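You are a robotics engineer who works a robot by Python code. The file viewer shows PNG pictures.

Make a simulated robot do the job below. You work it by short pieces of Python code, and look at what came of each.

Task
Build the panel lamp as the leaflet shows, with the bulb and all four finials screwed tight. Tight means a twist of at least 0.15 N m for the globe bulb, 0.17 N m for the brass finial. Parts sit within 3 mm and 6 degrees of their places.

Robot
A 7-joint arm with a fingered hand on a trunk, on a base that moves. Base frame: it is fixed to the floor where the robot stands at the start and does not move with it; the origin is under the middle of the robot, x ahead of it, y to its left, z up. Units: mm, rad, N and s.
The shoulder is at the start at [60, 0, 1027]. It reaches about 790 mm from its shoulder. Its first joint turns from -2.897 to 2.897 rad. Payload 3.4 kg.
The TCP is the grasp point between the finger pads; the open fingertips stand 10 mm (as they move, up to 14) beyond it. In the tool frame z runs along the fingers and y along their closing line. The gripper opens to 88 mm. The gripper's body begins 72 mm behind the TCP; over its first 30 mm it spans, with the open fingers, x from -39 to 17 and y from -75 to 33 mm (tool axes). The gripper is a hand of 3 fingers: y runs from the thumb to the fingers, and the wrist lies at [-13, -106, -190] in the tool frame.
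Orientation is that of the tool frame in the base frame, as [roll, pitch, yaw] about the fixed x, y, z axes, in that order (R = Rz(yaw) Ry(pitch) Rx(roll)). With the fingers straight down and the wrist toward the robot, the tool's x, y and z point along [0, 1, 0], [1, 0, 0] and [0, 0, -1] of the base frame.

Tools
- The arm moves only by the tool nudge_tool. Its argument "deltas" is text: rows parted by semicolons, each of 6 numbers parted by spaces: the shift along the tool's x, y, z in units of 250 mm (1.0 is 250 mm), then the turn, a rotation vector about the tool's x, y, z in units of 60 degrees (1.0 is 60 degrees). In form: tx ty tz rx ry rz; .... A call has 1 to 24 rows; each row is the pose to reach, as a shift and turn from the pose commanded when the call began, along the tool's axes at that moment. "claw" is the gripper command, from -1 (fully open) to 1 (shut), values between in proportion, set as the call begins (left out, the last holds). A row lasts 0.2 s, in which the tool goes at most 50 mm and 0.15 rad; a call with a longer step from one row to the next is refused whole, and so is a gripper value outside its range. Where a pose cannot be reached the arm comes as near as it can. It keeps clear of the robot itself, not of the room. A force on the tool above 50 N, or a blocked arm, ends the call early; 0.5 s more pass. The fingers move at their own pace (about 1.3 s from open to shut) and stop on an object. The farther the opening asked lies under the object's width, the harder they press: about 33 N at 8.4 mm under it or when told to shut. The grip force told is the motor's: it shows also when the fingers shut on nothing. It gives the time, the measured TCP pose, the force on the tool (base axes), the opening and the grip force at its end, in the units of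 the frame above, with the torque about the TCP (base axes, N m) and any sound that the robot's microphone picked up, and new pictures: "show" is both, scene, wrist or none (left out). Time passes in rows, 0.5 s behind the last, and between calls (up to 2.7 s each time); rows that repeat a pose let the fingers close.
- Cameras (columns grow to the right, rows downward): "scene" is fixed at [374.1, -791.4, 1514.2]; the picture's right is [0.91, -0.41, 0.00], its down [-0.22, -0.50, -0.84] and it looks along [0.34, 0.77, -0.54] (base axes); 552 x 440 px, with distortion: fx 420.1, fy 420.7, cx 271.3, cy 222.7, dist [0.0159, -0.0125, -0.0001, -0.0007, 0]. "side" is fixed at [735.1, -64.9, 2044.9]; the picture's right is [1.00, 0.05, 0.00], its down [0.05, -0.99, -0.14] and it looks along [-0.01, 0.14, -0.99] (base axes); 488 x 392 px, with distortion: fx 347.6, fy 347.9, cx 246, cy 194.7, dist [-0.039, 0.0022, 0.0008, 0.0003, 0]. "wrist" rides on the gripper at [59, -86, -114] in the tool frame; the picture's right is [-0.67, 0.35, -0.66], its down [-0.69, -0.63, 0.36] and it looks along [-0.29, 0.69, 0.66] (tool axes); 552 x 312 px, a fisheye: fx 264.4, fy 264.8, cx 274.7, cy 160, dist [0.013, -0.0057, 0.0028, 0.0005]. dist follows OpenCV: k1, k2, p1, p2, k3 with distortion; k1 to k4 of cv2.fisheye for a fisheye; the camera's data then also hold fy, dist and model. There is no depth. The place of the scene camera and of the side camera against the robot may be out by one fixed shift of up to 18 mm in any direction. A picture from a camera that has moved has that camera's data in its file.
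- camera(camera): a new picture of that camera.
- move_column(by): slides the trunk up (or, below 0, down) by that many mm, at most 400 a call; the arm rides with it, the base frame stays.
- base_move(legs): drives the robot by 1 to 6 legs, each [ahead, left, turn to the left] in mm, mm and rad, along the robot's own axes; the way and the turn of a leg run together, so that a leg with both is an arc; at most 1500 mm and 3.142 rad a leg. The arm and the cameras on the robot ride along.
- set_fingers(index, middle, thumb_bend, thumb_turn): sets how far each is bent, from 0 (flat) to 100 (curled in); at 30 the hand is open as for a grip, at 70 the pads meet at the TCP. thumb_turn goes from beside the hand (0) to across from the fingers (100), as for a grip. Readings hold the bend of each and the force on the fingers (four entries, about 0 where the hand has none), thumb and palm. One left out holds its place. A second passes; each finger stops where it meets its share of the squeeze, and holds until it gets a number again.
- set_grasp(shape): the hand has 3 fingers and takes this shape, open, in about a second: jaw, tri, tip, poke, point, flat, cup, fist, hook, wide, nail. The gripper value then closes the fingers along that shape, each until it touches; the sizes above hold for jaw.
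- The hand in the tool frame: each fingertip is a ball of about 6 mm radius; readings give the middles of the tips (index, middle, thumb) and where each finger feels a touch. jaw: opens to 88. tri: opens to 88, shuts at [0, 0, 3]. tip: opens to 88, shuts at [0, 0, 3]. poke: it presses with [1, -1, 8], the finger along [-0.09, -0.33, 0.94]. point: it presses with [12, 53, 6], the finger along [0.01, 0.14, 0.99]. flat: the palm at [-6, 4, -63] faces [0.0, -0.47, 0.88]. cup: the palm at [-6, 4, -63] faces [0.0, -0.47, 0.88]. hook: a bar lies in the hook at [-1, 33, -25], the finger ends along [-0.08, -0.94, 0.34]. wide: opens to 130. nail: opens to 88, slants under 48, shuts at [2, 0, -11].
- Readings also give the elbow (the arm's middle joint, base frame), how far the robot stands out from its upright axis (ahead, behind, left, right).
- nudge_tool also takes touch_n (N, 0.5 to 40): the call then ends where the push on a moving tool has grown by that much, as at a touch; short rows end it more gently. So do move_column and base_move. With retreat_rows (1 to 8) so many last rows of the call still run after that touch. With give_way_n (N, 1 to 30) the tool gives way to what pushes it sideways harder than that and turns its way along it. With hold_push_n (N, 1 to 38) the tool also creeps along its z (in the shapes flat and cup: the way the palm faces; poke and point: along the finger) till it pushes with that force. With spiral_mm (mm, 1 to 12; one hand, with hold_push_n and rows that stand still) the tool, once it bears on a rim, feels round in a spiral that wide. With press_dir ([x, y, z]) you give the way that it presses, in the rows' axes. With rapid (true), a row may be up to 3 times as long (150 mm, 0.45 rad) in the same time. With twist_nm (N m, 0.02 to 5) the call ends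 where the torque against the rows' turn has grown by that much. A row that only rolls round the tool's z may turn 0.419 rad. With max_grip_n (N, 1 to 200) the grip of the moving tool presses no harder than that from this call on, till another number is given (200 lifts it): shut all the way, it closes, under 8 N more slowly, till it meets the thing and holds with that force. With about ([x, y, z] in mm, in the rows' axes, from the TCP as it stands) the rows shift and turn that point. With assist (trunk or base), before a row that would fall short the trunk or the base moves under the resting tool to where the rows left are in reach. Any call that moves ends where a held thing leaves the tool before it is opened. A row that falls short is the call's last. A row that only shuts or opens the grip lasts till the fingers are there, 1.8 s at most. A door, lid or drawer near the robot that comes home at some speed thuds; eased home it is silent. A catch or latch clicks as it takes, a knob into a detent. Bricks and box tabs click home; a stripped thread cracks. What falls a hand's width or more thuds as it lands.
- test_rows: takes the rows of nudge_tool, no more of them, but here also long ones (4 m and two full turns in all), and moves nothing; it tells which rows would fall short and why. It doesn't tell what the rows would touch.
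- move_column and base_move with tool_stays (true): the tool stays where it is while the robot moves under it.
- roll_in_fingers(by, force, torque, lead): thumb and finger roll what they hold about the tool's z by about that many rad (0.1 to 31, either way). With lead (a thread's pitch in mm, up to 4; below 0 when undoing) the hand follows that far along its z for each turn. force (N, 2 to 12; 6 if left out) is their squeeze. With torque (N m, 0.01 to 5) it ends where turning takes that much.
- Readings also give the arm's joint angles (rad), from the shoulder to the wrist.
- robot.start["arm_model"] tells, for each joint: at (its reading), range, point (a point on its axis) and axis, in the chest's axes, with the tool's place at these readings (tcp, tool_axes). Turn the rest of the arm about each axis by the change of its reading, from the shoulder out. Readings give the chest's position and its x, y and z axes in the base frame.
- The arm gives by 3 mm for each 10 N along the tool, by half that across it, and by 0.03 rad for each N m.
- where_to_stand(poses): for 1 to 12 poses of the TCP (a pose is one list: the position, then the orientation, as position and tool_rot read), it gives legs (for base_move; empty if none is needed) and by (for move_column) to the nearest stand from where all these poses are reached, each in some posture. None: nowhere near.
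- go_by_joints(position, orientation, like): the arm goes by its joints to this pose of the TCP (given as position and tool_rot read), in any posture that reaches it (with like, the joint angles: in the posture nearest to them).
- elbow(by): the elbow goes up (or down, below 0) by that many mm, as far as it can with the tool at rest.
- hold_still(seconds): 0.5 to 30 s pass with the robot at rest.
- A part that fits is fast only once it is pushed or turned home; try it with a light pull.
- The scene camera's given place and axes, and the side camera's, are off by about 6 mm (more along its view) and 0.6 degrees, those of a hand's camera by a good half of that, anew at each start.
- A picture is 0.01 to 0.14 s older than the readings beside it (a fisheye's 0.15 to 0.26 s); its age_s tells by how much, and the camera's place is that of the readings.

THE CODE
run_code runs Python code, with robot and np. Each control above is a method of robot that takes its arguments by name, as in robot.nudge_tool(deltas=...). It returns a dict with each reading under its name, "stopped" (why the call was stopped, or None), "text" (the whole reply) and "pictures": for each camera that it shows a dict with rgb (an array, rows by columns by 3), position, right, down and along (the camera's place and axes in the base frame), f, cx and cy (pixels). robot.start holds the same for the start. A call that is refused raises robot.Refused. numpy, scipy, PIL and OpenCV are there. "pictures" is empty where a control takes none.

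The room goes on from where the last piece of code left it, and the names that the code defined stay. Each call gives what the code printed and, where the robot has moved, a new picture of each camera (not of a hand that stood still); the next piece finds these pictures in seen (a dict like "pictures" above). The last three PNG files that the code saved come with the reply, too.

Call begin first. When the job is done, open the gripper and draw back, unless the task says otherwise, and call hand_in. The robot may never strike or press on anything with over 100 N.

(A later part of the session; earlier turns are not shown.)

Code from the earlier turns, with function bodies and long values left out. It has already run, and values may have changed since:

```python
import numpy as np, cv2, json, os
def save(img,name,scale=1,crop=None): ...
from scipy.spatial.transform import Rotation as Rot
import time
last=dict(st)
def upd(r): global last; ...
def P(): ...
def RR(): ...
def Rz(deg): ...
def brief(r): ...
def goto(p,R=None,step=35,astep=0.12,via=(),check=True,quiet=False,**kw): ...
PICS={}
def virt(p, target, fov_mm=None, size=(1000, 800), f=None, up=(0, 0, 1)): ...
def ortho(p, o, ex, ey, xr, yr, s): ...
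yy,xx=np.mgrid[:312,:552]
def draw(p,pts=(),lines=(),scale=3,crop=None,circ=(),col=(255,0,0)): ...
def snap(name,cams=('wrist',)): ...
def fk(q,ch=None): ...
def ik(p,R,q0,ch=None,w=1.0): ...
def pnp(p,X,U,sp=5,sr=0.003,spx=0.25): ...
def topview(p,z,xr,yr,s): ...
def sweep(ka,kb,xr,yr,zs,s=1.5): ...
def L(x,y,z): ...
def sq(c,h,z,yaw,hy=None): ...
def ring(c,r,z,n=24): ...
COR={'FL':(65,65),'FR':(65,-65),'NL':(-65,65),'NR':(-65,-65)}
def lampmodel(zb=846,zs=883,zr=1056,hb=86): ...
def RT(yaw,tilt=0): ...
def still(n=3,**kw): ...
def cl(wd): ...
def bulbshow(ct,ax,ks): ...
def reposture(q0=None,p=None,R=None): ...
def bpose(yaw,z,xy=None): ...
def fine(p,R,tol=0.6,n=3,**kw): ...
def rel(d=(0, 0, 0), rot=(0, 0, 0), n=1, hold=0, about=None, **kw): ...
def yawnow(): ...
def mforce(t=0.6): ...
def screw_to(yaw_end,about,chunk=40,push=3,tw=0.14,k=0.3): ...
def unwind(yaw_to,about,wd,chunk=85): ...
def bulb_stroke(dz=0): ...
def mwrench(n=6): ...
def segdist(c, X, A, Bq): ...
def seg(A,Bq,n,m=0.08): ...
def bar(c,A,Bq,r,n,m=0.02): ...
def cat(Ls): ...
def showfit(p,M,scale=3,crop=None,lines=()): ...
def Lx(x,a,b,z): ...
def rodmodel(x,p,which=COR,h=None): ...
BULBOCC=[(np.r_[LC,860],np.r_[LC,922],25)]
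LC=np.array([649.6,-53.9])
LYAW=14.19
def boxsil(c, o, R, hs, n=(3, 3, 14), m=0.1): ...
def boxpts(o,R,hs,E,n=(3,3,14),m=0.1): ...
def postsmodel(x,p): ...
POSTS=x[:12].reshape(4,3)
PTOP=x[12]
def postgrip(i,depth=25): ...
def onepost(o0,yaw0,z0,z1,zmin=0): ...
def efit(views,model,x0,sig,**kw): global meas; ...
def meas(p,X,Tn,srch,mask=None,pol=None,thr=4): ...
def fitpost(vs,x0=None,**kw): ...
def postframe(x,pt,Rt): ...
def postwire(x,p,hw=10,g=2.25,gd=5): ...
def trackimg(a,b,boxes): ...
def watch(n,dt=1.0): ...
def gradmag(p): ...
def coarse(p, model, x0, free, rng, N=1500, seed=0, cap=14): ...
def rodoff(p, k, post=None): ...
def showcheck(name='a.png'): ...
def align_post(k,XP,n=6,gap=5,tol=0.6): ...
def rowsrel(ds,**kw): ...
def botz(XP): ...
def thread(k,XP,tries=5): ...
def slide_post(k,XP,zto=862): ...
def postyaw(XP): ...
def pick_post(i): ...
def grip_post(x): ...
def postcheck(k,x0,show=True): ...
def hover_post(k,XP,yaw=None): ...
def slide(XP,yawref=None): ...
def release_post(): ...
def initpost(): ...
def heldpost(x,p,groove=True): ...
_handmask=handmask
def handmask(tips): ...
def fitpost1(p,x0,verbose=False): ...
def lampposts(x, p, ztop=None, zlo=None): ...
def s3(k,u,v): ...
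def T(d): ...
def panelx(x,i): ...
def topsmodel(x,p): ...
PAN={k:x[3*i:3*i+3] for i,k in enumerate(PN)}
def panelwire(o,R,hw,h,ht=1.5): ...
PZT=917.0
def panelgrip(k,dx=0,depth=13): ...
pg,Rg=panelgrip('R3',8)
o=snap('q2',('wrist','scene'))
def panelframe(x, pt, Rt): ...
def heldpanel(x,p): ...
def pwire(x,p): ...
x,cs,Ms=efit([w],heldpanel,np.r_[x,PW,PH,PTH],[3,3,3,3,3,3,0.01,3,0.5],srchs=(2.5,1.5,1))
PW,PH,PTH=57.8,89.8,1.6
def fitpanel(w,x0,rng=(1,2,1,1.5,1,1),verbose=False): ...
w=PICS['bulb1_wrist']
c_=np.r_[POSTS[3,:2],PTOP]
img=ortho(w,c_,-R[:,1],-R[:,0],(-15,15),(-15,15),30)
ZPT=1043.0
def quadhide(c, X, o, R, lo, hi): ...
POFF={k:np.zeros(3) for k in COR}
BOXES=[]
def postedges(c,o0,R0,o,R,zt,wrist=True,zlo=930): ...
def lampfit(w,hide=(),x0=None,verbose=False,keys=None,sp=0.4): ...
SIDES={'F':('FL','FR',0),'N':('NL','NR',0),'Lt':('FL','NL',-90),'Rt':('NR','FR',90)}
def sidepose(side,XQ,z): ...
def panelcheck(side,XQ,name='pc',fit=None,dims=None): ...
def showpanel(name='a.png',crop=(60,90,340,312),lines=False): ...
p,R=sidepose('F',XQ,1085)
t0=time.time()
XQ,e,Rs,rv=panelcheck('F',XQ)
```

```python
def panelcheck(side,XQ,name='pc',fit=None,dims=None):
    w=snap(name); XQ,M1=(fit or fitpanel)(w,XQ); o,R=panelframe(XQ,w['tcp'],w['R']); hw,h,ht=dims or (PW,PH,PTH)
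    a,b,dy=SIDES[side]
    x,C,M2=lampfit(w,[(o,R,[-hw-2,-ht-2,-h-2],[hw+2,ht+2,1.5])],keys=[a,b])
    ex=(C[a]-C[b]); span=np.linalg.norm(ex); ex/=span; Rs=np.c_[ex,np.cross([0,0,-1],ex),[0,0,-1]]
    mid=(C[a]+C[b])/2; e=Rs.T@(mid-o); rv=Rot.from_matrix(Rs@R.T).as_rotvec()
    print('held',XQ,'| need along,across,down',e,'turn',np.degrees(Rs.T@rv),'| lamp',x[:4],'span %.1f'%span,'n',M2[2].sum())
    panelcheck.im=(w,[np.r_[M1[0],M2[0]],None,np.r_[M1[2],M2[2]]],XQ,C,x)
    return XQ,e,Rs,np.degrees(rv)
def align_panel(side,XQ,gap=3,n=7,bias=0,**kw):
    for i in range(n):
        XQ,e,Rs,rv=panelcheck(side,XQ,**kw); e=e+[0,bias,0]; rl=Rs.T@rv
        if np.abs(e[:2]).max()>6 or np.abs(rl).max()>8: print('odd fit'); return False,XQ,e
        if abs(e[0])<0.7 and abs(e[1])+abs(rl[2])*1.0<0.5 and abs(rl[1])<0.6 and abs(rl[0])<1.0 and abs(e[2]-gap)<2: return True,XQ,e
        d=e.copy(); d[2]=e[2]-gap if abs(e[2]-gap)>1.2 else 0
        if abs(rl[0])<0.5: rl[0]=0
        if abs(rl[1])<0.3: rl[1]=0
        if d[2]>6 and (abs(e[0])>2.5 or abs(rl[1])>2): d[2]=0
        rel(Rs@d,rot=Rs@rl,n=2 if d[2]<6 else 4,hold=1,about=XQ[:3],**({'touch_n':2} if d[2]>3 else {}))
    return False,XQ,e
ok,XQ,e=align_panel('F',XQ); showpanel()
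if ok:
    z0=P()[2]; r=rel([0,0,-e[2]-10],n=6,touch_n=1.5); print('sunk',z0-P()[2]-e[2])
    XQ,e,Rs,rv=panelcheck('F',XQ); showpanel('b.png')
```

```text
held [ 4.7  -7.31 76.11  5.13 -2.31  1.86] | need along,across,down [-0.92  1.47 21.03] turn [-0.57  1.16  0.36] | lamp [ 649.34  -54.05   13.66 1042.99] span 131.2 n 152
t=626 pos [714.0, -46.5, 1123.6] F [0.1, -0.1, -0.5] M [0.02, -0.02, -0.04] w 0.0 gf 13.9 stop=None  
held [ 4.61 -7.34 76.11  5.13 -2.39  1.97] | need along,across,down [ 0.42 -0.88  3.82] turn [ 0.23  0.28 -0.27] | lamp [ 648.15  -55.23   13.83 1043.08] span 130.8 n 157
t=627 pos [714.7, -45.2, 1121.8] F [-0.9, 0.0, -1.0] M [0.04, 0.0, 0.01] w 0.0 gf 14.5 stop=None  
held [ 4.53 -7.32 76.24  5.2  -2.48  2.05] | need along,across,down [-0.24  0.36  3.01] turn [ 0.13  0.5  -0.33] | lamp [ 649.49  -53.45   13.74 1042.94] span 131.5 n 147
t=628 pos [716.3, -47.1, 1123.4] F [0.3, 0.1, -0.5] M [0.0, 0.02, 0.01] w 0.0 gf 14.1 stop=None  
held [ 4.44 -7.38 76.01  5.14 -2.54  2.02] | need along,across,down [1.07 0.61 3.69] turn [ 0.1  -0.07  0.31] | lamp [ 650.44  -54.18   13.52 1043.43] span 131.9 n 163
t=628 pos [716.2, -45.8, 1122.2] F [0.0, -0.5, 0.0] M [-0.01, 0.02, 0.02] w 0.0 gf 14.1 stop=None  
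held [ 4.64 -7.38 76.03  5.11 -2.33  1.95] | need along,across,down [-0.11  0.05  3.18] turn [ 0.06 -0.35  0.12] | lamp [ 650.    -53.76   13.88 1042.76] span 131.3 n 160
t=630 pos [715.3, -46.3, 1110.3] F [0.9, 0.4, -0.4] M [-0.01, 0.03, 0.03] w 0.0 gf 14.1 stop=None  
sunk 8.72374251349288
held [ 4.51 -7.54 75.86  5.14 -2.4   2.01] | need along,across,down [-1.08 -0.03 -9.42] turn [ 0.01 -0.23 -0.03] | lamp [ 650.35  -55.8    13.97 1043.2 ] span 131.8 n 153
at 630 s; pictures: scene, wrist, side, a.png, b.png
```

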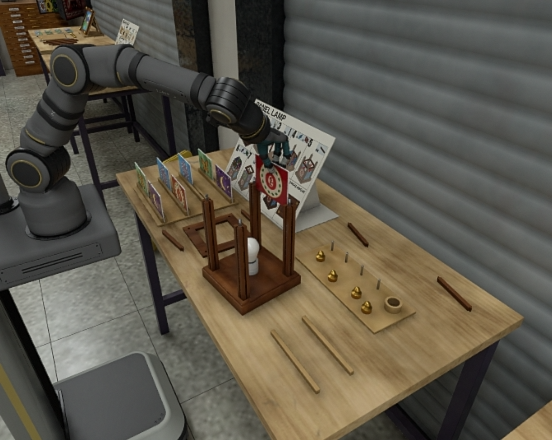

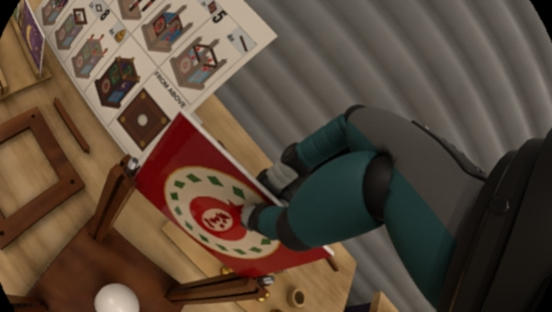

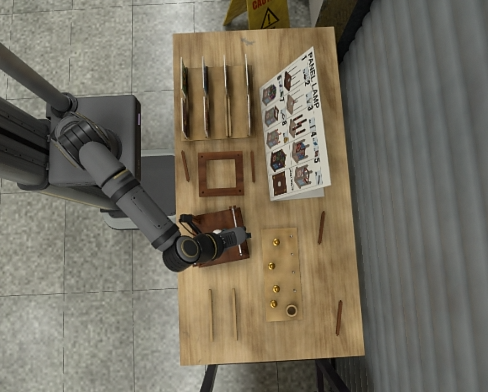

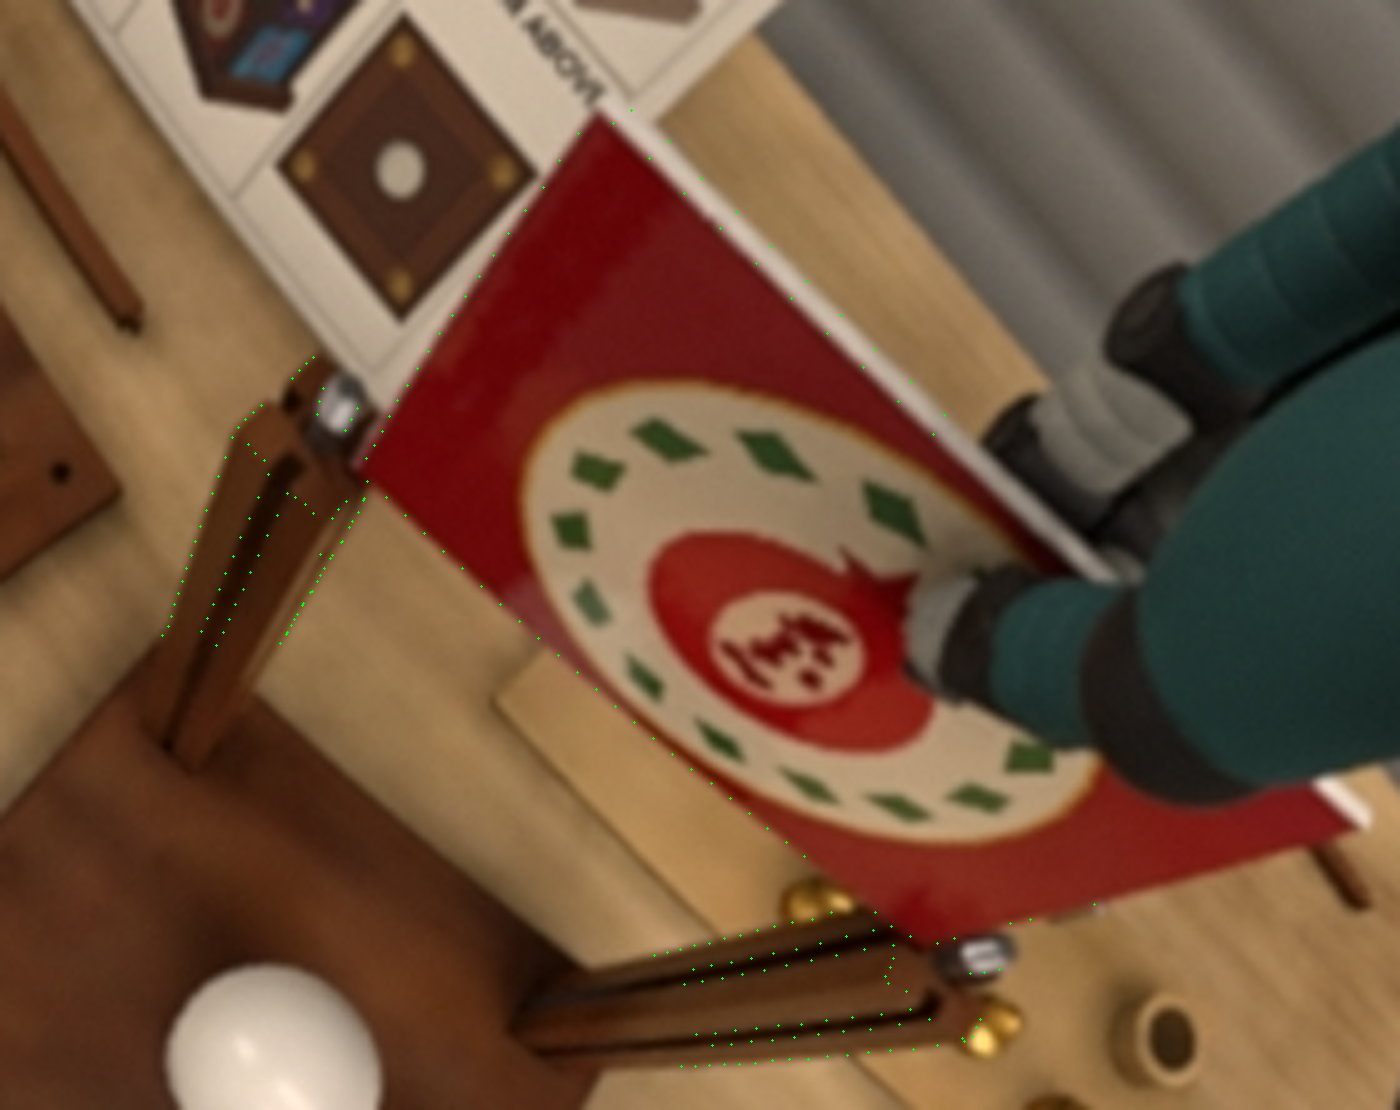

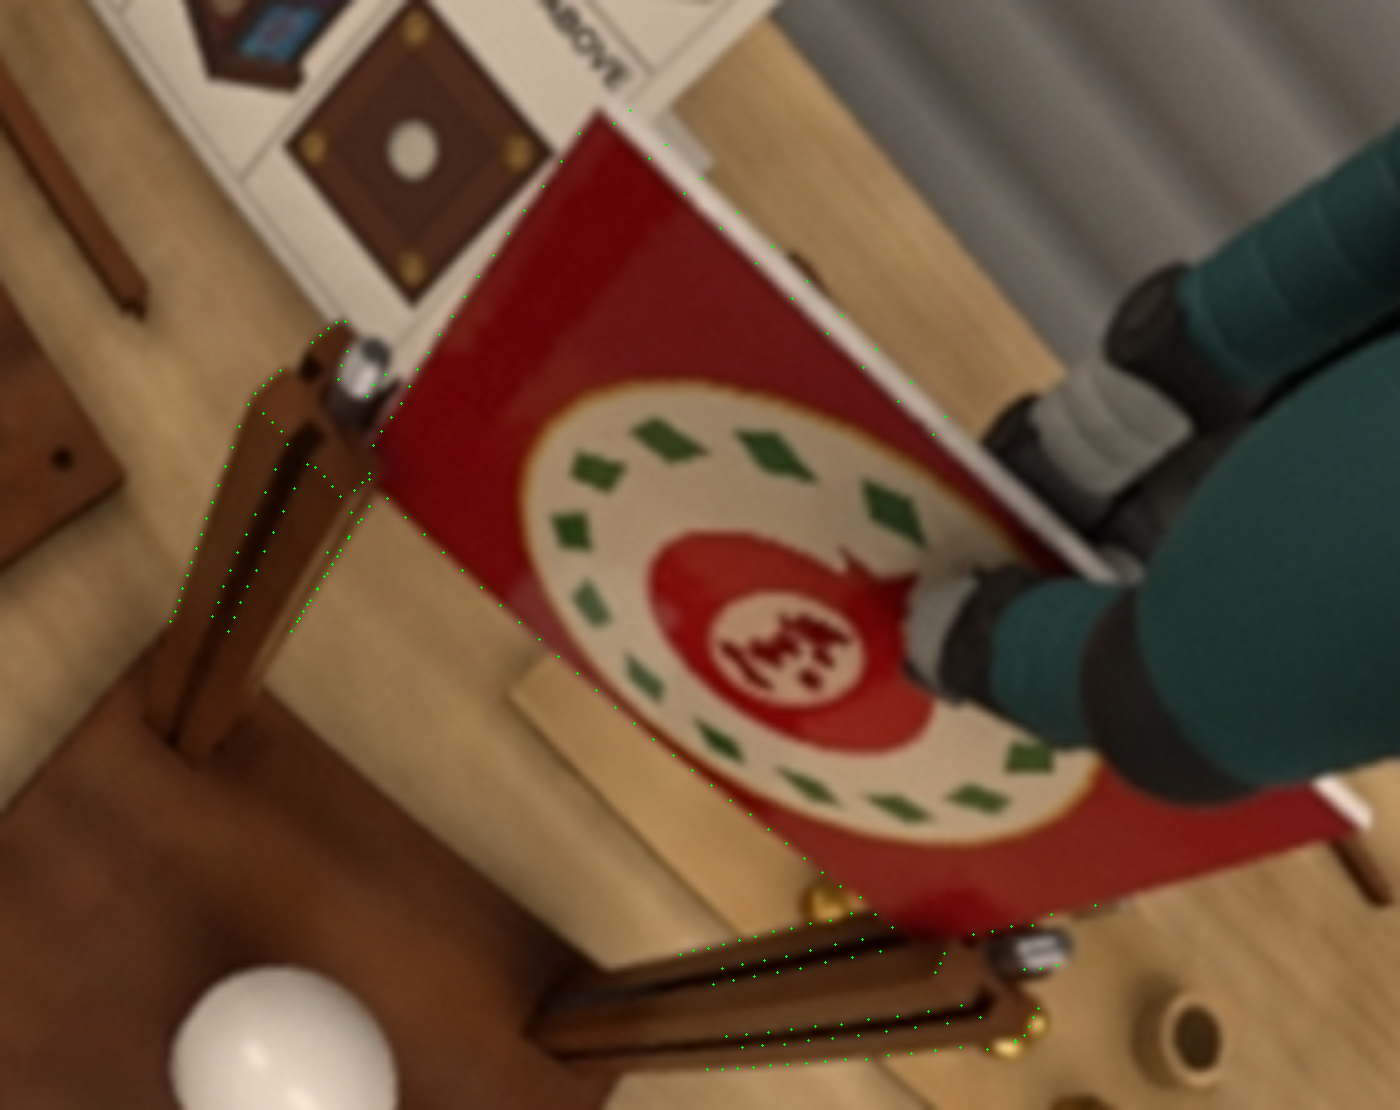

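```python
def pdist(X,A,Bq):
    A=np.array(A);Bq=np.array(Bq); t=np.clip(((X-A)@(Bq-A))/((Bq-A)@(Bq-A)),0,1); return np.linalg.norm(X-A-t[:,None]*(Bq-A),axis=1)
def clearance(p,R,q0=None):
    q,e=ik(np.array(p),R,np.array(last['joint angles']) if q0 is None else q0); _,_,J,ax=fk(q); T_=lambda v:p+R@np.array(v,float)
    parts={'fore':(J[4],J[5],45),'wrist':(J[5]-ax[5]*25,J[5]+ax[5]*25,45),'flange':(T_([-13,-60,-129]),J[5],42),'cam':(T_([58,-86,-116]),T_([63,-98,-128]),17),'stalk':(T_([60,-92,-122]),T_([25,-85,-160]),10),'palm':(T_([-10,-50,-105]),T_([-5,15,-75]),24)}
    out={}
    for n_,(A,Bq,r) in parts.items():
        best=1e9
        for k,(a,b) in COR.items():
            for z0,z1,rr in[(900,1040,13),(1040,1060,3)]:
                X=np.linspace(L(a,b,z0),L(a,b,z1),15); best=min(best,pdist(X,A,Bq).min()-r-rr)
        out[n_]=round(best)
    return out,round(e,1),q
for dz in (100,150,182): print(clearance(P()-[0,0,dz],RR()))
```

```text
({'fore': 85, 'wrist': 69, 'flange': 56, 'cam': 53, 'stalk': 61, 'palm': 28}, np.float64(0.0), array([ 0.63,  0.61, -0.24,  1.46,  1.02,  0.94, -1.54]))
({'fore': 38, 'wrist': 24, 'flange': 24, 'cam': 15, 'stalk': 25, 'palm': 10}, np.float64(0.0), array([ 0.66,  0.69, -0.2 ,  1.49,  1.09,  0.86, -1.67]))
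({'fore': 9, 'wrist': 0, 'flange': 5, 'cam': -1, 'stalk': 12, 'palm': 10}, np.float64(0.0), array([ 0.68,  0.76, -0.18,  1.5 ,  1.14,  0.82, -1.74]))
at 630 s; pictures: none, as the robot has not moved
```

```python
Rn=Rot.from_rotvec(np.radians(12)*Rs[:,0]).as_matrix()@RR()
print(clearance(P()-[0,0,182],Rn), Rn@[0,0,1])
def lower(total,rot=None,step=45,k=0.3,tn=4,about=(-1,-0.7,2.5)):
    last['mean force']=[0,0,0]; n=int(np.ceil(total/step))
    for i in range(n):
        F=np.array(last.get('mean force',[0,0,0])); s=np.clip(k*F,-0.8,0.8); dz=total/n
        r=rel([s[0],s[1],-dz],rot=(0,0,0) if rot is None else np.array(rot)/n,n=int(np.ceil(dz/5)),hold=3,touch_n=tn,about=about)
        if r['stopped']: return False
    return True
ok=lower(80)
if ok: ok=lower(70,rot=12*Rs[:,0],step=35)
print(ok,last['finger forces'],last['fingertips'])
```

```text
({'fore': 42, 'wrist': 20, 'flange': 5, 'cam': 29, 'stalk': 39, 'palm': 7}, np.float64(0.0), array([ 0.55,  0.81, -0.29,  1.34,  0.88,  0.88, -1.41])) [-0.13  0.02 -0.99]
t=632 pos [715.6, -46.0, 1070.9] F [-0.8, 0.2, -0.4] M [-0.04, 0.0, 0.0] w 0.0 gf 14.2 stop=None [0.27, -0.13, -0.43] 
t=635 pos [715.3, -45.3, 1029.0] F [0.3, -0.6, -0.3] M [0.0, -0.01, -0.02] w 0.0 gf 14.4 stop=None [-0.21, -0.12, -0.48] 
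t=637 pos [716.0, -46.7, 994.3] F [-0.2, 0.1, -1.1] M [0.01, -0.02, 0.01] w 0.0 gf 13.8 stop=None [-0.62, -0.57, -0.67] 
t=640 pos [716.3, -47.3, 959.5] F [0.6, -0.2, -0.4] M [-0.05, 0.0, -0.06] w 0.0 gf 14.1 stop=None [-0.31, 0.07, -0.54] 
True [10.2, 4.1, 0.0, 0.0, 14.3, 0.0] [[7.2, 4.2, 3.0], [-9.1, 4.5, 3.2], [1.3, -6.1, 2.0]]
at 640 s; pictures: scene, wrist, side
```

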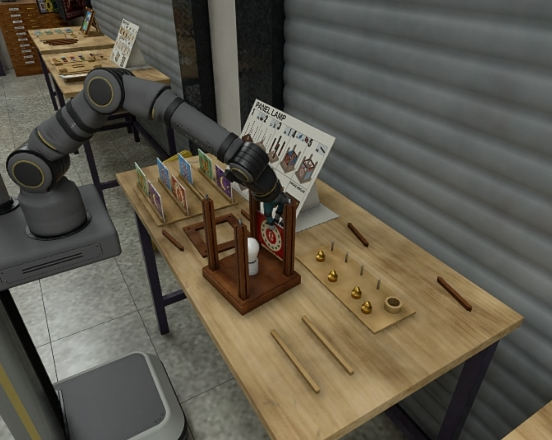

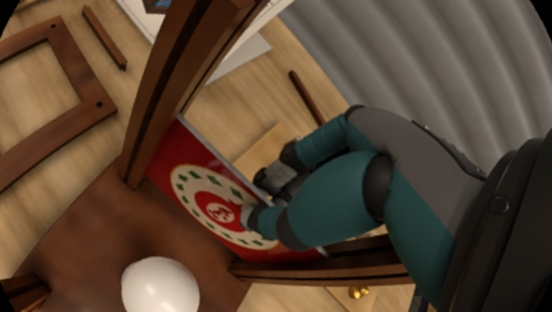

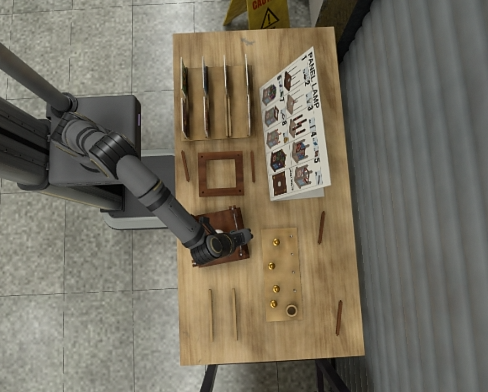

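```python
r=rel([0,0,-38],n=12,touch_n=2.5)
print(clearance(P(),RR()))
w=snap('q4'); print('expected TCP z about',852+76)
save(w['rgb'],'a.png',4,(60,90,340,312))
```

```text
t=642 pos [716.8, -46.6, 928.7] F [0.7, -0.1, 0.1] M [-0.03, -0.04, -0.08] w 0.0 gf 13.8 stop=stopped in row 12: the force on the tool changed by as much as was asked; the commanded pose now lies on the row's line, as far along as the tool got  ["stopped in row 12: the force on the tool changed by as much as was asked; the commanded pose now lies on the row's line, as far along as the tool got"]
({'fore': 42, 'wrist': 20, 'flange': 5, 'cam': 30, 'stalk': 39, 'palm': 7}, np.float64(0.0), array([ 0.54,  0.82, -0.31,  1.34,  0.9 ,  0.89, -1.42]))
expected TCP z about 928
at 642 s; pictures: scene, wrist, side, a.png
```

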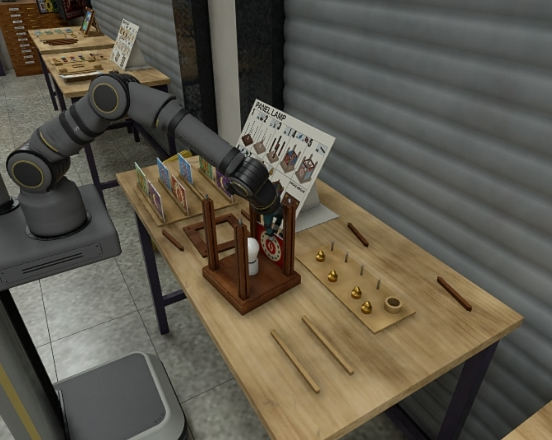

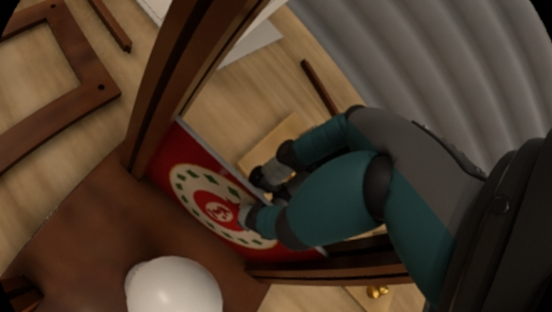

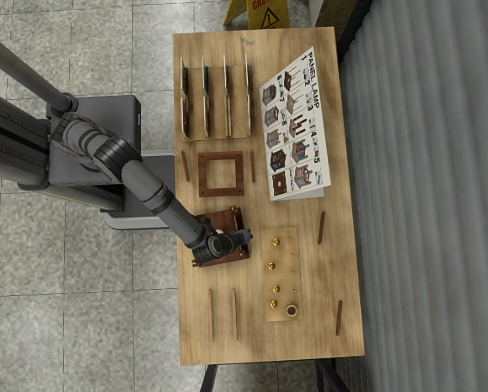

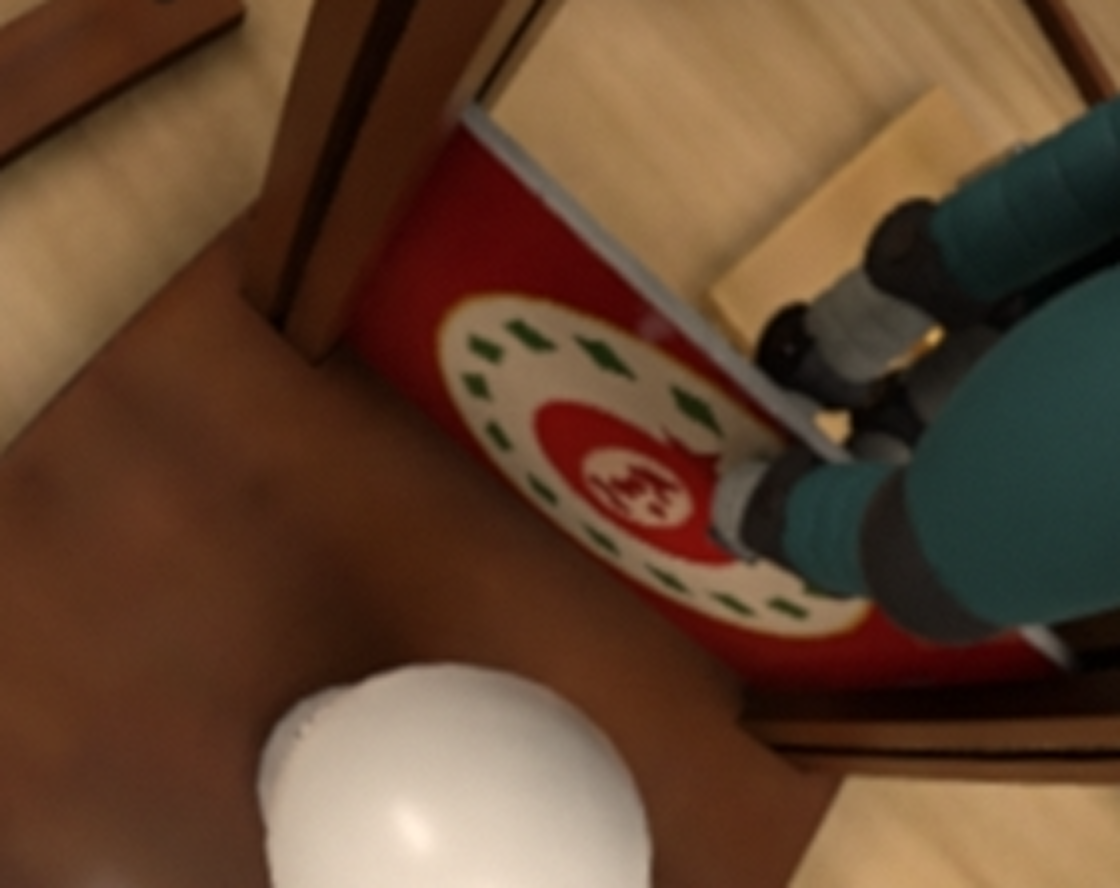

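```python
def leave(ztop=1130,wd=20):
    still(4,claw=cl(wd))
    r=goto(P()+[0,0,40],RR(),step=10,touch_n=3,quiet=True)
    if r['stopped']: raise RuntimeError('touch on leaving')
    r=goto(np.r_[P()[:2],ztop],RR(),step=20,touch_n=4)
    if r['stopped']: raise RuntimeError('touch on leaving')
def pick_panel(k,dx=0):
    pg,Rg=panelgrip(k,dx)
    goto(pg+[0,0,55],Rg,claw=cl(28),via=[(np.r_[pg[:2],1100],Rg)])
    r=goto(pg,Rg,step=10,touch_n=3)
    assert not r['stopped']
    upd(robot.hold_still(seconds=0.5)); w=snap('q0'); v=PAN[k]
    Rl=w['R'].T@RT(v[2]); x0=np.r_[w['R'].T@(np.r_[v[:2],PZT-PH]-w['tcp']),np.degrees(Rot.from_matrix(Rl).as_rotvec())]
    print('panel in tool by reading',x0)
    rel(RR()@[x0[0]-(dx-1),x0[1]+0.5,x0[2]-(PH-13)],hold=1)
    still(3,claw=cl(12),max_grip_n=14)
    r=still(8,claw=1); print(brief(r),r['mean force'],r['finger forces'],r['fingertips'])
    assert r['finger forces'][4]>5
    rel([0,0,30],n=8,hold=2)
    goto(P()+[0,0,110],Rg,step=20)
    return np.array([dx-1,-5,76.5,4,0,1.])
def initpanel(x):
    upd(robot.hold_still(seconds=0.5)); w=snap('q2')
    for i in range(2): x=coarse(w,heldpanel,x,range(6),(2.5,5,3,3.5,2,3),N=4000)
    x,M=fitpanel(w,x,verbose=True); save(showfit(w,M,4,(110,90,360,300),lines=pwire(x,w)),'c.png'); return x
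leave()
goto([640,150,1140],RT(10))
XQ=pick_panel('R2',2)
goto([600,190,1165],RT(LYAW),step=25)
XQ=initpanel(XQ)
```

```text
t=654 pos [715.0, -47.2, 1130.8] F [-0.2, 0.2, 0.5] M [0.02, 0.04, -0.02] w 19.3 gf 0.1 stop=None err [-0.7 -1.6  0.8] 0.000
t=656 pos [639.3, 150.1, 1140.3] F [0.3, -0.3, 1.1] M [-0.02, 0.0, 0.0] w 19.3 gf 0.0 stop=None err [-0.7  0.1  0.3] 0.002
t=659 pos [579.3, 360.4, 960.1] F [-0.9, 0.2, 0.1] M [-0.03, 0.01, 0.0] w 26.0 gf 0.1 stop=None err [1.7 3.5 1.1] 0.006
t=661 pos [577.7, 354.7, 903.9] F [0.4, 0.1, -0.2] M [-0.05, -0.01, 0.0] w 26.0 gf 0.1 stop=None err [ 0.1 -2.2 -0.1] 0.006
panel in tool by reading [ 2.62 -0.59 76.73 -0.   -0.11  0.36]
t=662 pos [578.4, 356.4, 904.2] F [0.0, 0.0, -0.7] M [-0.02, 0.0, 0.01] w 26.0 gf 0.1 stop=None  
t=666 pos [578.5, 356.5, 904.1] F [-0.1, 0.7, -0.3] M [0.0, -0.03, 0.01] w 0.0 gf 14.0 stop=None [-0.02, 0.0, 0.16] [8.1, 4.9, 0.0, 0.0, 12.8, 0.0] [[4.0, 4.1, 2.5], [-9.4, 5.2, 3.1], [-0.3, -6.6, 1.4]]
t=669 pos [577.6, 357.5, 934.3] F [-0.4, -0.4, -0.6] M [0.01, -0.02, 0.01] w 0.0 gf 13.8 stop=None [-0.21, -0.05, -0.06] 
t=670 pos [577.2, 356.4, 1044.0] F [-0.2, -0.2, -0.1] M [0.02, 0.0, -0.02] w 0.0 gf 13.9 stop=None err [-0.4 -1.1 -0.3] 0.005
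t=673 pos [601.1, 190.4, 1167.7] F [0.4, 0.1, -1.2] M [0.01, -0.02, 0.01] w 0.0 gf 13.7 stop=None err [1.1 0.4 2.7] 0.008
fit [-2.02 -7.93 72.79  4.16 -0.36  3.04] +- [0.11 0.18 0.45 0.18 0.14 0.17] n 71 med 0.10 px
at 673 s; pictures: scene, wrist, side, c.png
```

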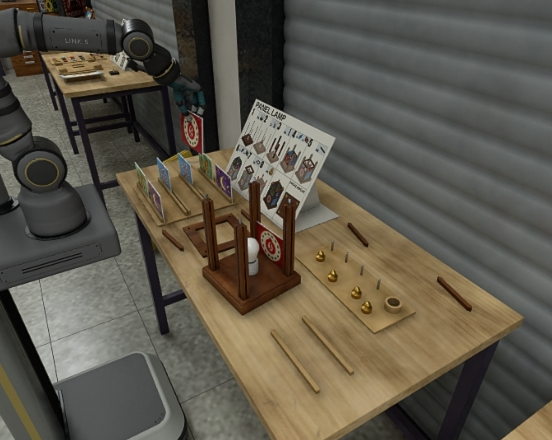

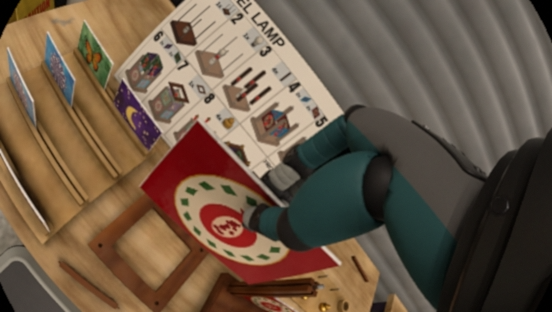

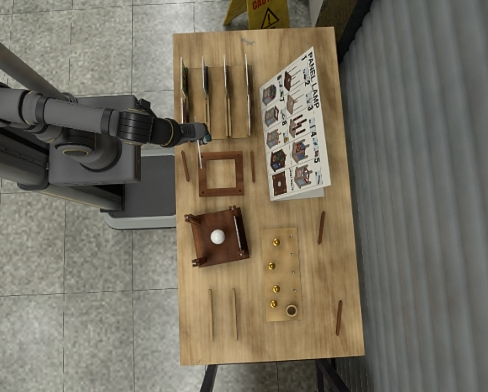

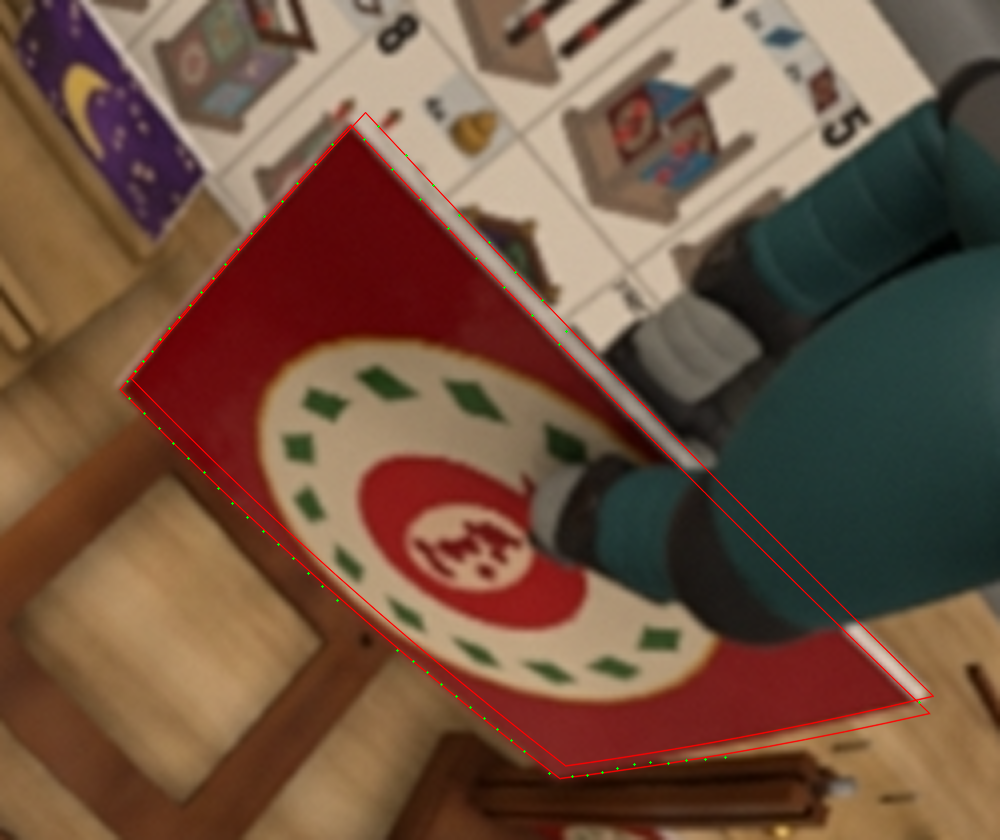

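```python
HMC=np.zeros((312,552),np.uint8)
cv2.fillPoly(HMC,[np.array([[238,218],[240,203],[258,198],[272,198],[254,181],[258,170],[280,148],[296,130],[345,100],[400,106],[480,165],[520,132],[552,118],[552,312],[434,312],[398,256],[379,228],[346,243],[312,255],[290,255],[273,244],[248,236]])],1)
HMC[np.hypot(xx-274.7,yy-160)>285]=1
def handmask(tips):
    tips=np.array(tips)
    if tips[0,1]-tips[2,1]<15: return HMC
    return _handmask(tips)
w=PICS['q2_wrist']; w.pop('mask',None)
XQ=initpanel(np.array([0,-6,76,4,0,1.5]))
```

```text
fit [-2.06 -6.95 75.46  5.08 -0.49  3.21] +- [0.11 0.13 0.2  0.12 0.13 0.15] n 84 med 0.13 px
at 674 s; pictures: scene, wrist, side, c.png
```

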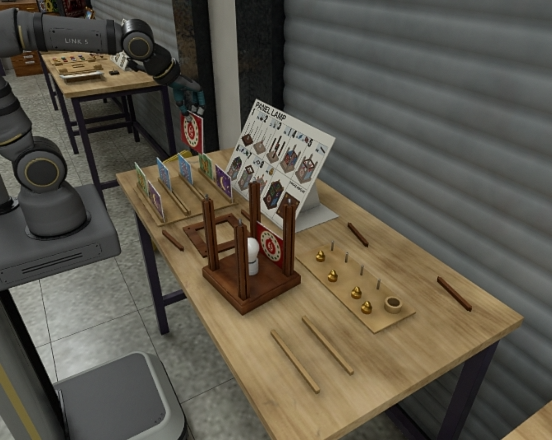

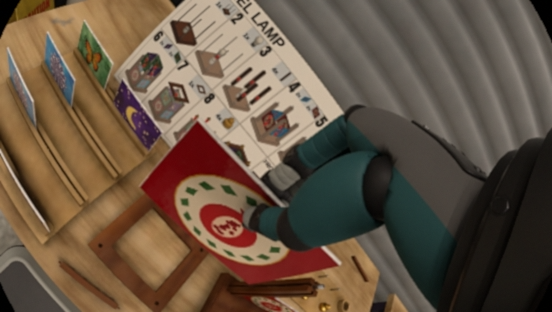

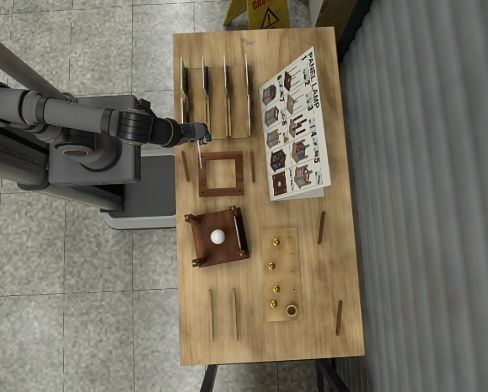

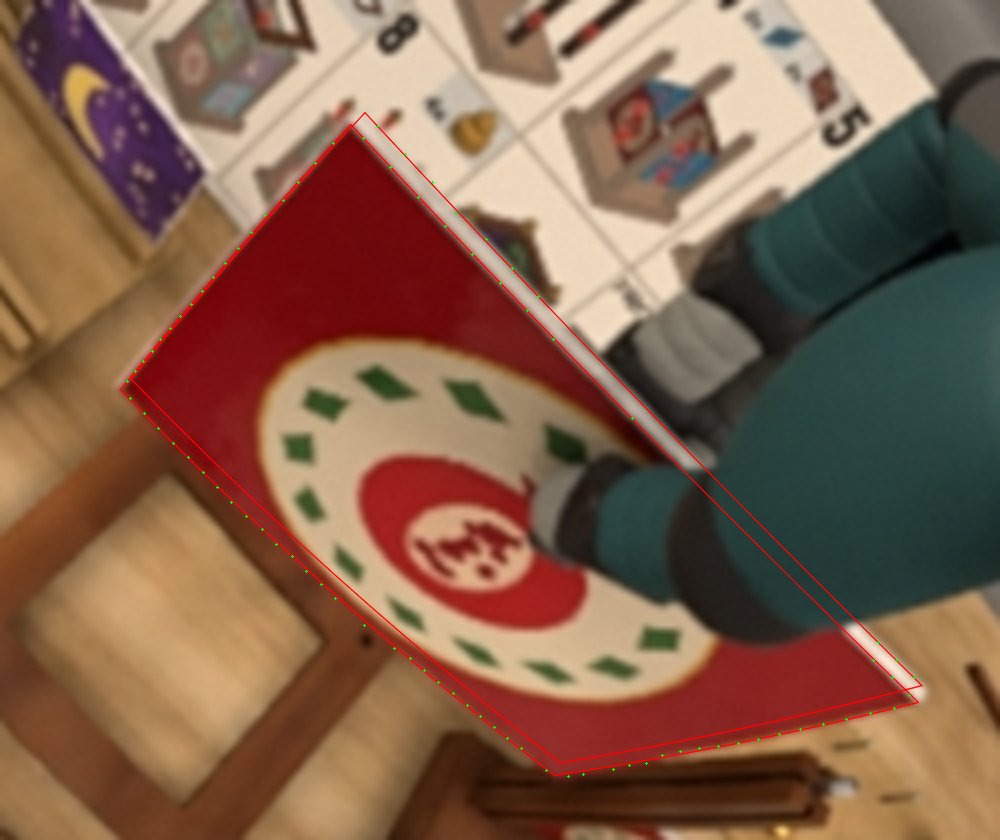

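```python
def hover_panel(side,XQ):
    p,R=sidepose(side,XQ,1085)
    goto(p,R,step=25)
    goto(*sidepose(side,XQ,1064),step=10,touch_n=2); upd(robot.hold_still(seconds=0.5))
def insert_panel(side,XQ,tries=3,**kw):
    for t in range(tries):
        ok,XQ,e=align_panel(side,XQ,**kw); showpanel()
        if not ok: return False,XQ
        z0=P()[2]; r=rel([0,0,-e[2]-10],n=6,touch_n=1.5); s=z0-P()[2]-e[2]; print('sunk %.1f'%s)
        XQ,e,Rs,rv=panelcheck(side,XQ,**{k:v for k,v in kw.items() if k in('fit','dims')})
        if not r['stopped'] or e[2]<-5: return True,XQ
        rel([0,0,4+max(0,-e[2])],n=2,hold=1)
    return False,XQ
print(clearance(*sidepose('N',XQ,852)))
hover_panel('N',XQ)
ok,XQ=insert_panel('N',XQ); print(ok); showpanel()
```

```text
({'fore': 88, 'wrist': 78, 'flange': 31, 'cam': 70, 'stalk': 83, 'palm': 23}, np.float64(0.0), array([ 0.89,  0.53, -0.19,  1.89,  1.16,  0.88, -2.11]))
t=676 pos [587.4, -70.1, 1157.0] F [-0.9, -0.1, -0.7] M [-0.01, 0.03, 0.02] w 0.0 gf 13.4 stop=None err [ 1.1 -1.9 -3.8] 0.004
t=677 pos [585.1, -65.7, 1140.1] F [0.5, -0.4, -0.5] M [0.01, 0.0, 0.0] w 0.0 gf 14.0 stop=None err [-1.2  2.5  0.3] 0.004
held [-2.32 -7.51 75.5   5.59 -0.38  2.07] | need along,across,down [-1.75  1.29 20.64] turn [-0.67 -0.23  1.83] | lamp [ 650.39  -53.8    13.57 1043.58] span 130.7 n 155
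t=679 pos [585.8, -68.5, 1122.7] F [-0.5, 0.3, -1.4] M [0.01, -0.01, -0.05] w 0.0 gf 14.3 stop=None  
held [-2.63 -7.39 75.46  5.37 -0.87  2.64] | need along,across,down [-0.15 -0.79  4.1 ] turn [ 0.32  0.2  -0.39] | lamp [ 649.09  -55.81   13.53 1042.5 ] span 130.2 n 149
t=680 pos [585.7, -68.3, 1122.8] F [-1.2, 0.4, -1.0] M [0.05, -0.03, 0.02] w 0.0 gf 13.9 stop=None  
held [-2.67 -7.43 75.45  5.39 -0.91  2.66] | need along,across,down [0.1  0.51 2.26] turn [ 0.28  0.24 -0.53] | lamp [ 650.15  -55.05   13.63 1044.46] span 130.6 n 148
t=681 pos [586.1, -68.6, 1122.5] F [0.1, -0.8, 0.0] M [-0.01, -0.01, 0.02] w 0.0 gf 14.0 stop=None  
held [-2.66 -7.41 75.47  5.39 -0.89  2.65] | need along,across,down [0.38 0.31 2.29] turn [ 0.34  0.09 -0.08] | lamp [ 650.48  -54.65   13.77 1043.78] span 130.5 n 144
t=682 pos [586.4, -69.4, 1108.7] F [-0.2, -0.2, -0.6] M [0.02, -0.01, 0.0] w 0.0 gf 14.0 stop=None  
sunk 11.5
held [-2.69 -7.44 75.49  5.42 -0.92  2.69] | need along,across,down [ 0.48  0.02 -8.31] turn [ 0.23  0.11 -0.04] | lamp [ 649.93  -54.71   13.58 1042.  ] span 130.2 n 136
True
at 682 s; pictures: scene, wrist, side, a.png
```

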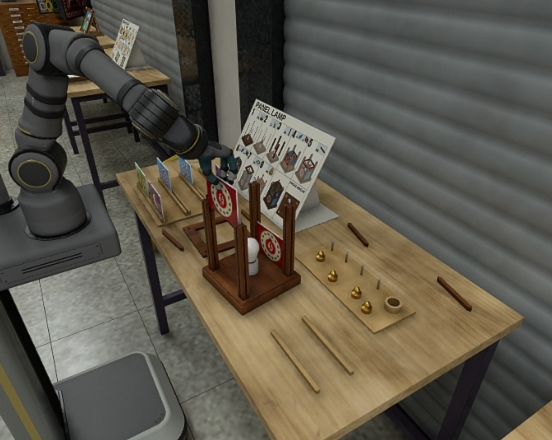

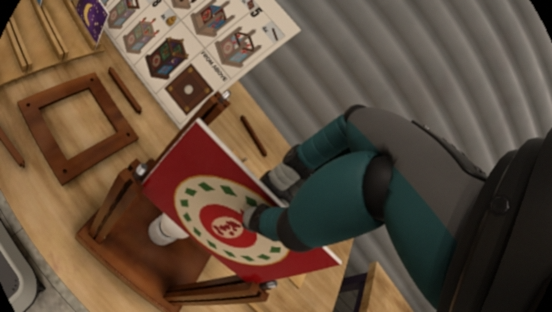

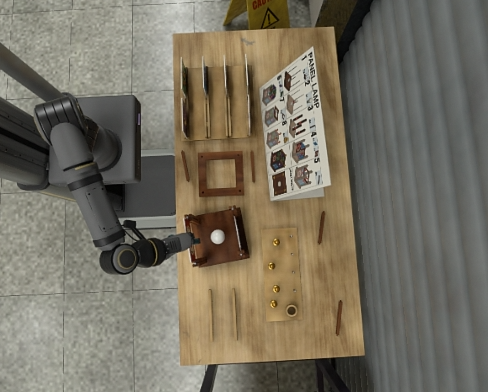

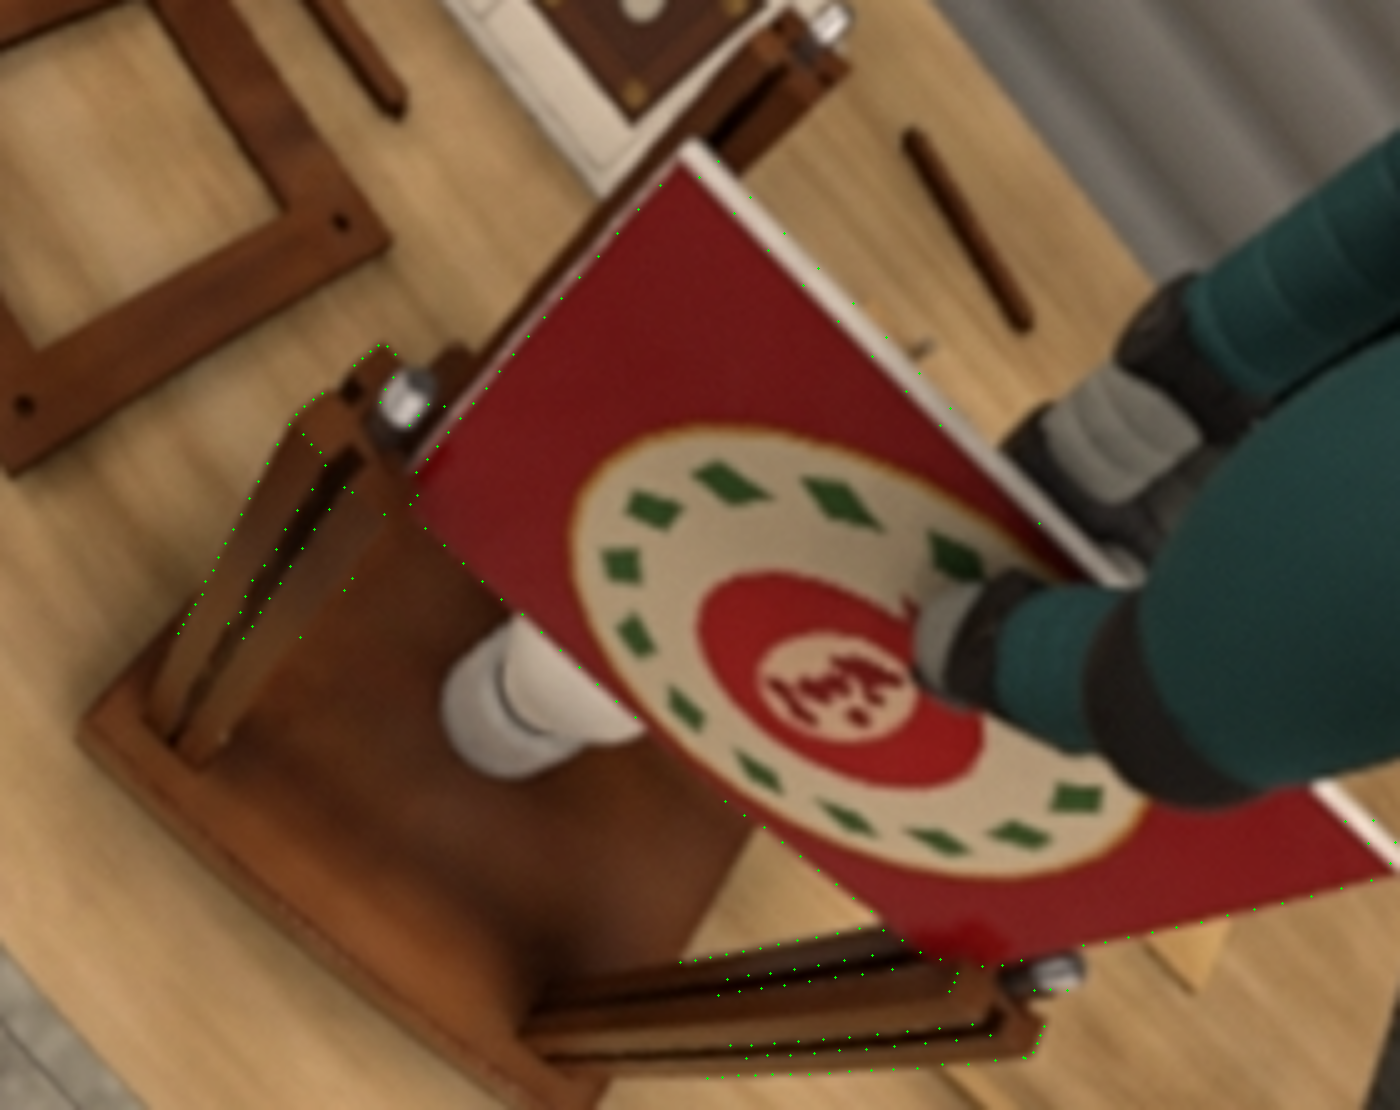

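```python
def seat_panel(XQ,zfloor,rot=None):
    o,R=panelframe(XQ,P(),RR()); total=o[2]-zfloor-12
    if rot is None: ok=lower(total)
    else: ok=lower(total*0.45) and lower(total*0.55,rot=rot,step=35)
    if not ok: return False
    r=rel([0,0,-19],n=7,touch_n=2.5)
    print('TCP z',P()[2],'expected',zfloor+XQ[2]); return abs(P()[2]-zfloor-XQ[2])<3
ok=seat_panel(XQ,852); assert ok
leave()
goto([600,200,1140],RT(8))
print(last['joint angles'])
XQ=pick_panel('B3',2)
goto([620,300,1165],RT(-20),step=25)
XQ=initpanel(XQ)
```

```text
t=685 pos [587.0, -69.8, 1066.3] F [0.3, -0.1, 0.0] M [0.01, 0.0, 0.0] w 0.0 gf 13.8 stop=None [0.3, -0.16, -0.22] 
t=687 pos [586.6, -69.9, 1024.3] F [-0.1, -0.1, -0.1] M [0.0, -0.01, 0.0] w 0.0 gf 13.4 stop=None [0.02, -0.03, -0.38] 
t=690 pos [586.4, -68.7, 982.4] F [0.4, -1.2, 0.4] M [0.0, -0.03, 0.0] w 0.0 gf 14.0 stop=None [-0.25, -0.37, -0.41] 
t=693 pos [585.2, -69.0, 940.7] F [-0.1, 0.1, -0.6] M [-0.01, 0.0, 0.01] w 0.0 gf 13.8 stop=None [0.12, -0.1, -0.42] 
t=695 pos [585.7, -69.4, 927.3] F [-0.7, 0.8, 2.2] M [-0.03, 0.0, 0.0] w 0.0 gf 13.4 stop=stopped in row 7: the force on the tool changed by as much as was asked; the commanded pose now lies on the row's line, as far along as the tool got  ["stopped in row 7: the force on the tool changed by as much as was asked; the commanded pose now lies on the row's line, as far along as the tool got"]
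TCP z 927.3 expected 927.4885593827915
t=706 pos [584.8, -68.8, 1131.5] F [1.0, 0.0, 0.1] M [0.01, -0.02, 0.02] w 19.6 gf 0.0 stop=None err [-2.2 -0.6  1.5] 0.000
t=708 pos [599.0, 202.1, 1140.1] F [1.3, -0.3, 0.3] M [0.02, 0.0, -0.01] w 19.6 gf 0.1 stop=None err [-1.   2.1  0.1] 0.007
[0.047, -0.37, -0.14, 2.155, 0.14, 0.726, -0.316]
t=712 pos [639.5, 511.9, 958.5] F [0.2, 0.9, -0.2] M [0.0, -0.03, -0.01] w 27.3 gf 0.0 stop=None err [ 2.4 -0.7 -0.5] 0.006
t=715 pos [634.0, 511.5, 905.8] F [-0.6, -0.2, 0.4] M [0.02, 0.04, -0.01] w 27.3 gf 0.2 stop=None err [-3.1 -1.1  1.8] 0.008
panel in tool by reading [ 1.71  3.28 77.9  -0.39  0.24  0.11]
t=716 pos [638.1, 513.9, 904.1] F [-0.3, 0.3, 1.0] M [-0.02, 0.01, 0.01] w 27.3 gf 0.0 stop=None  
t=720 pos [638.5, 513.5, 904.4] F [-0.6, -0.6, -0.2] M [-0.03, -0.01, -0.04] w 0.2 gf 14.1 stop=None [0.06, -0.09, 0.27] [11.3, 3.8, 0.0, 0.1, 15.0, 0.0] [[10.0, 2.8, 3.3], [-9.8, 3.8, 2.1], [2.6, -7.3, 2.8]]
t=722 pos [638.8, 512.6, 934.9] F [0.2, 0.3, -1.5] M [-0.01, -0.03, -0.02] w 0.2 gf 13.9 stop=None [0.07, 0.06, -0.54] 
t=724 pos [636.6, 512.7, 1043.5] F [0.4, -0.8, -1.1] M [-0.02, -0.01, 0.03] w 0.2 gf 14.0 stop=None err [-2.2  0.1 -1.4] 0.005
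t=727 pos [619.7, 299.6, 1164.9] F [-0.4, 0.8, -0.5] M [-0.03, 0.01, 0.01] w 0.2 gf 13.7 stop=None err [-0.3 -0.4 -0.1] 0.007
fit [ 4.16 -4.57 74.99  1.56  1.97 -2.98] +- [0.12 0.13 0.28 0.11 0.13 0.12] n 90 med 0.18 px
at 727 s; pictures: scene, wrist, side, c.png
```

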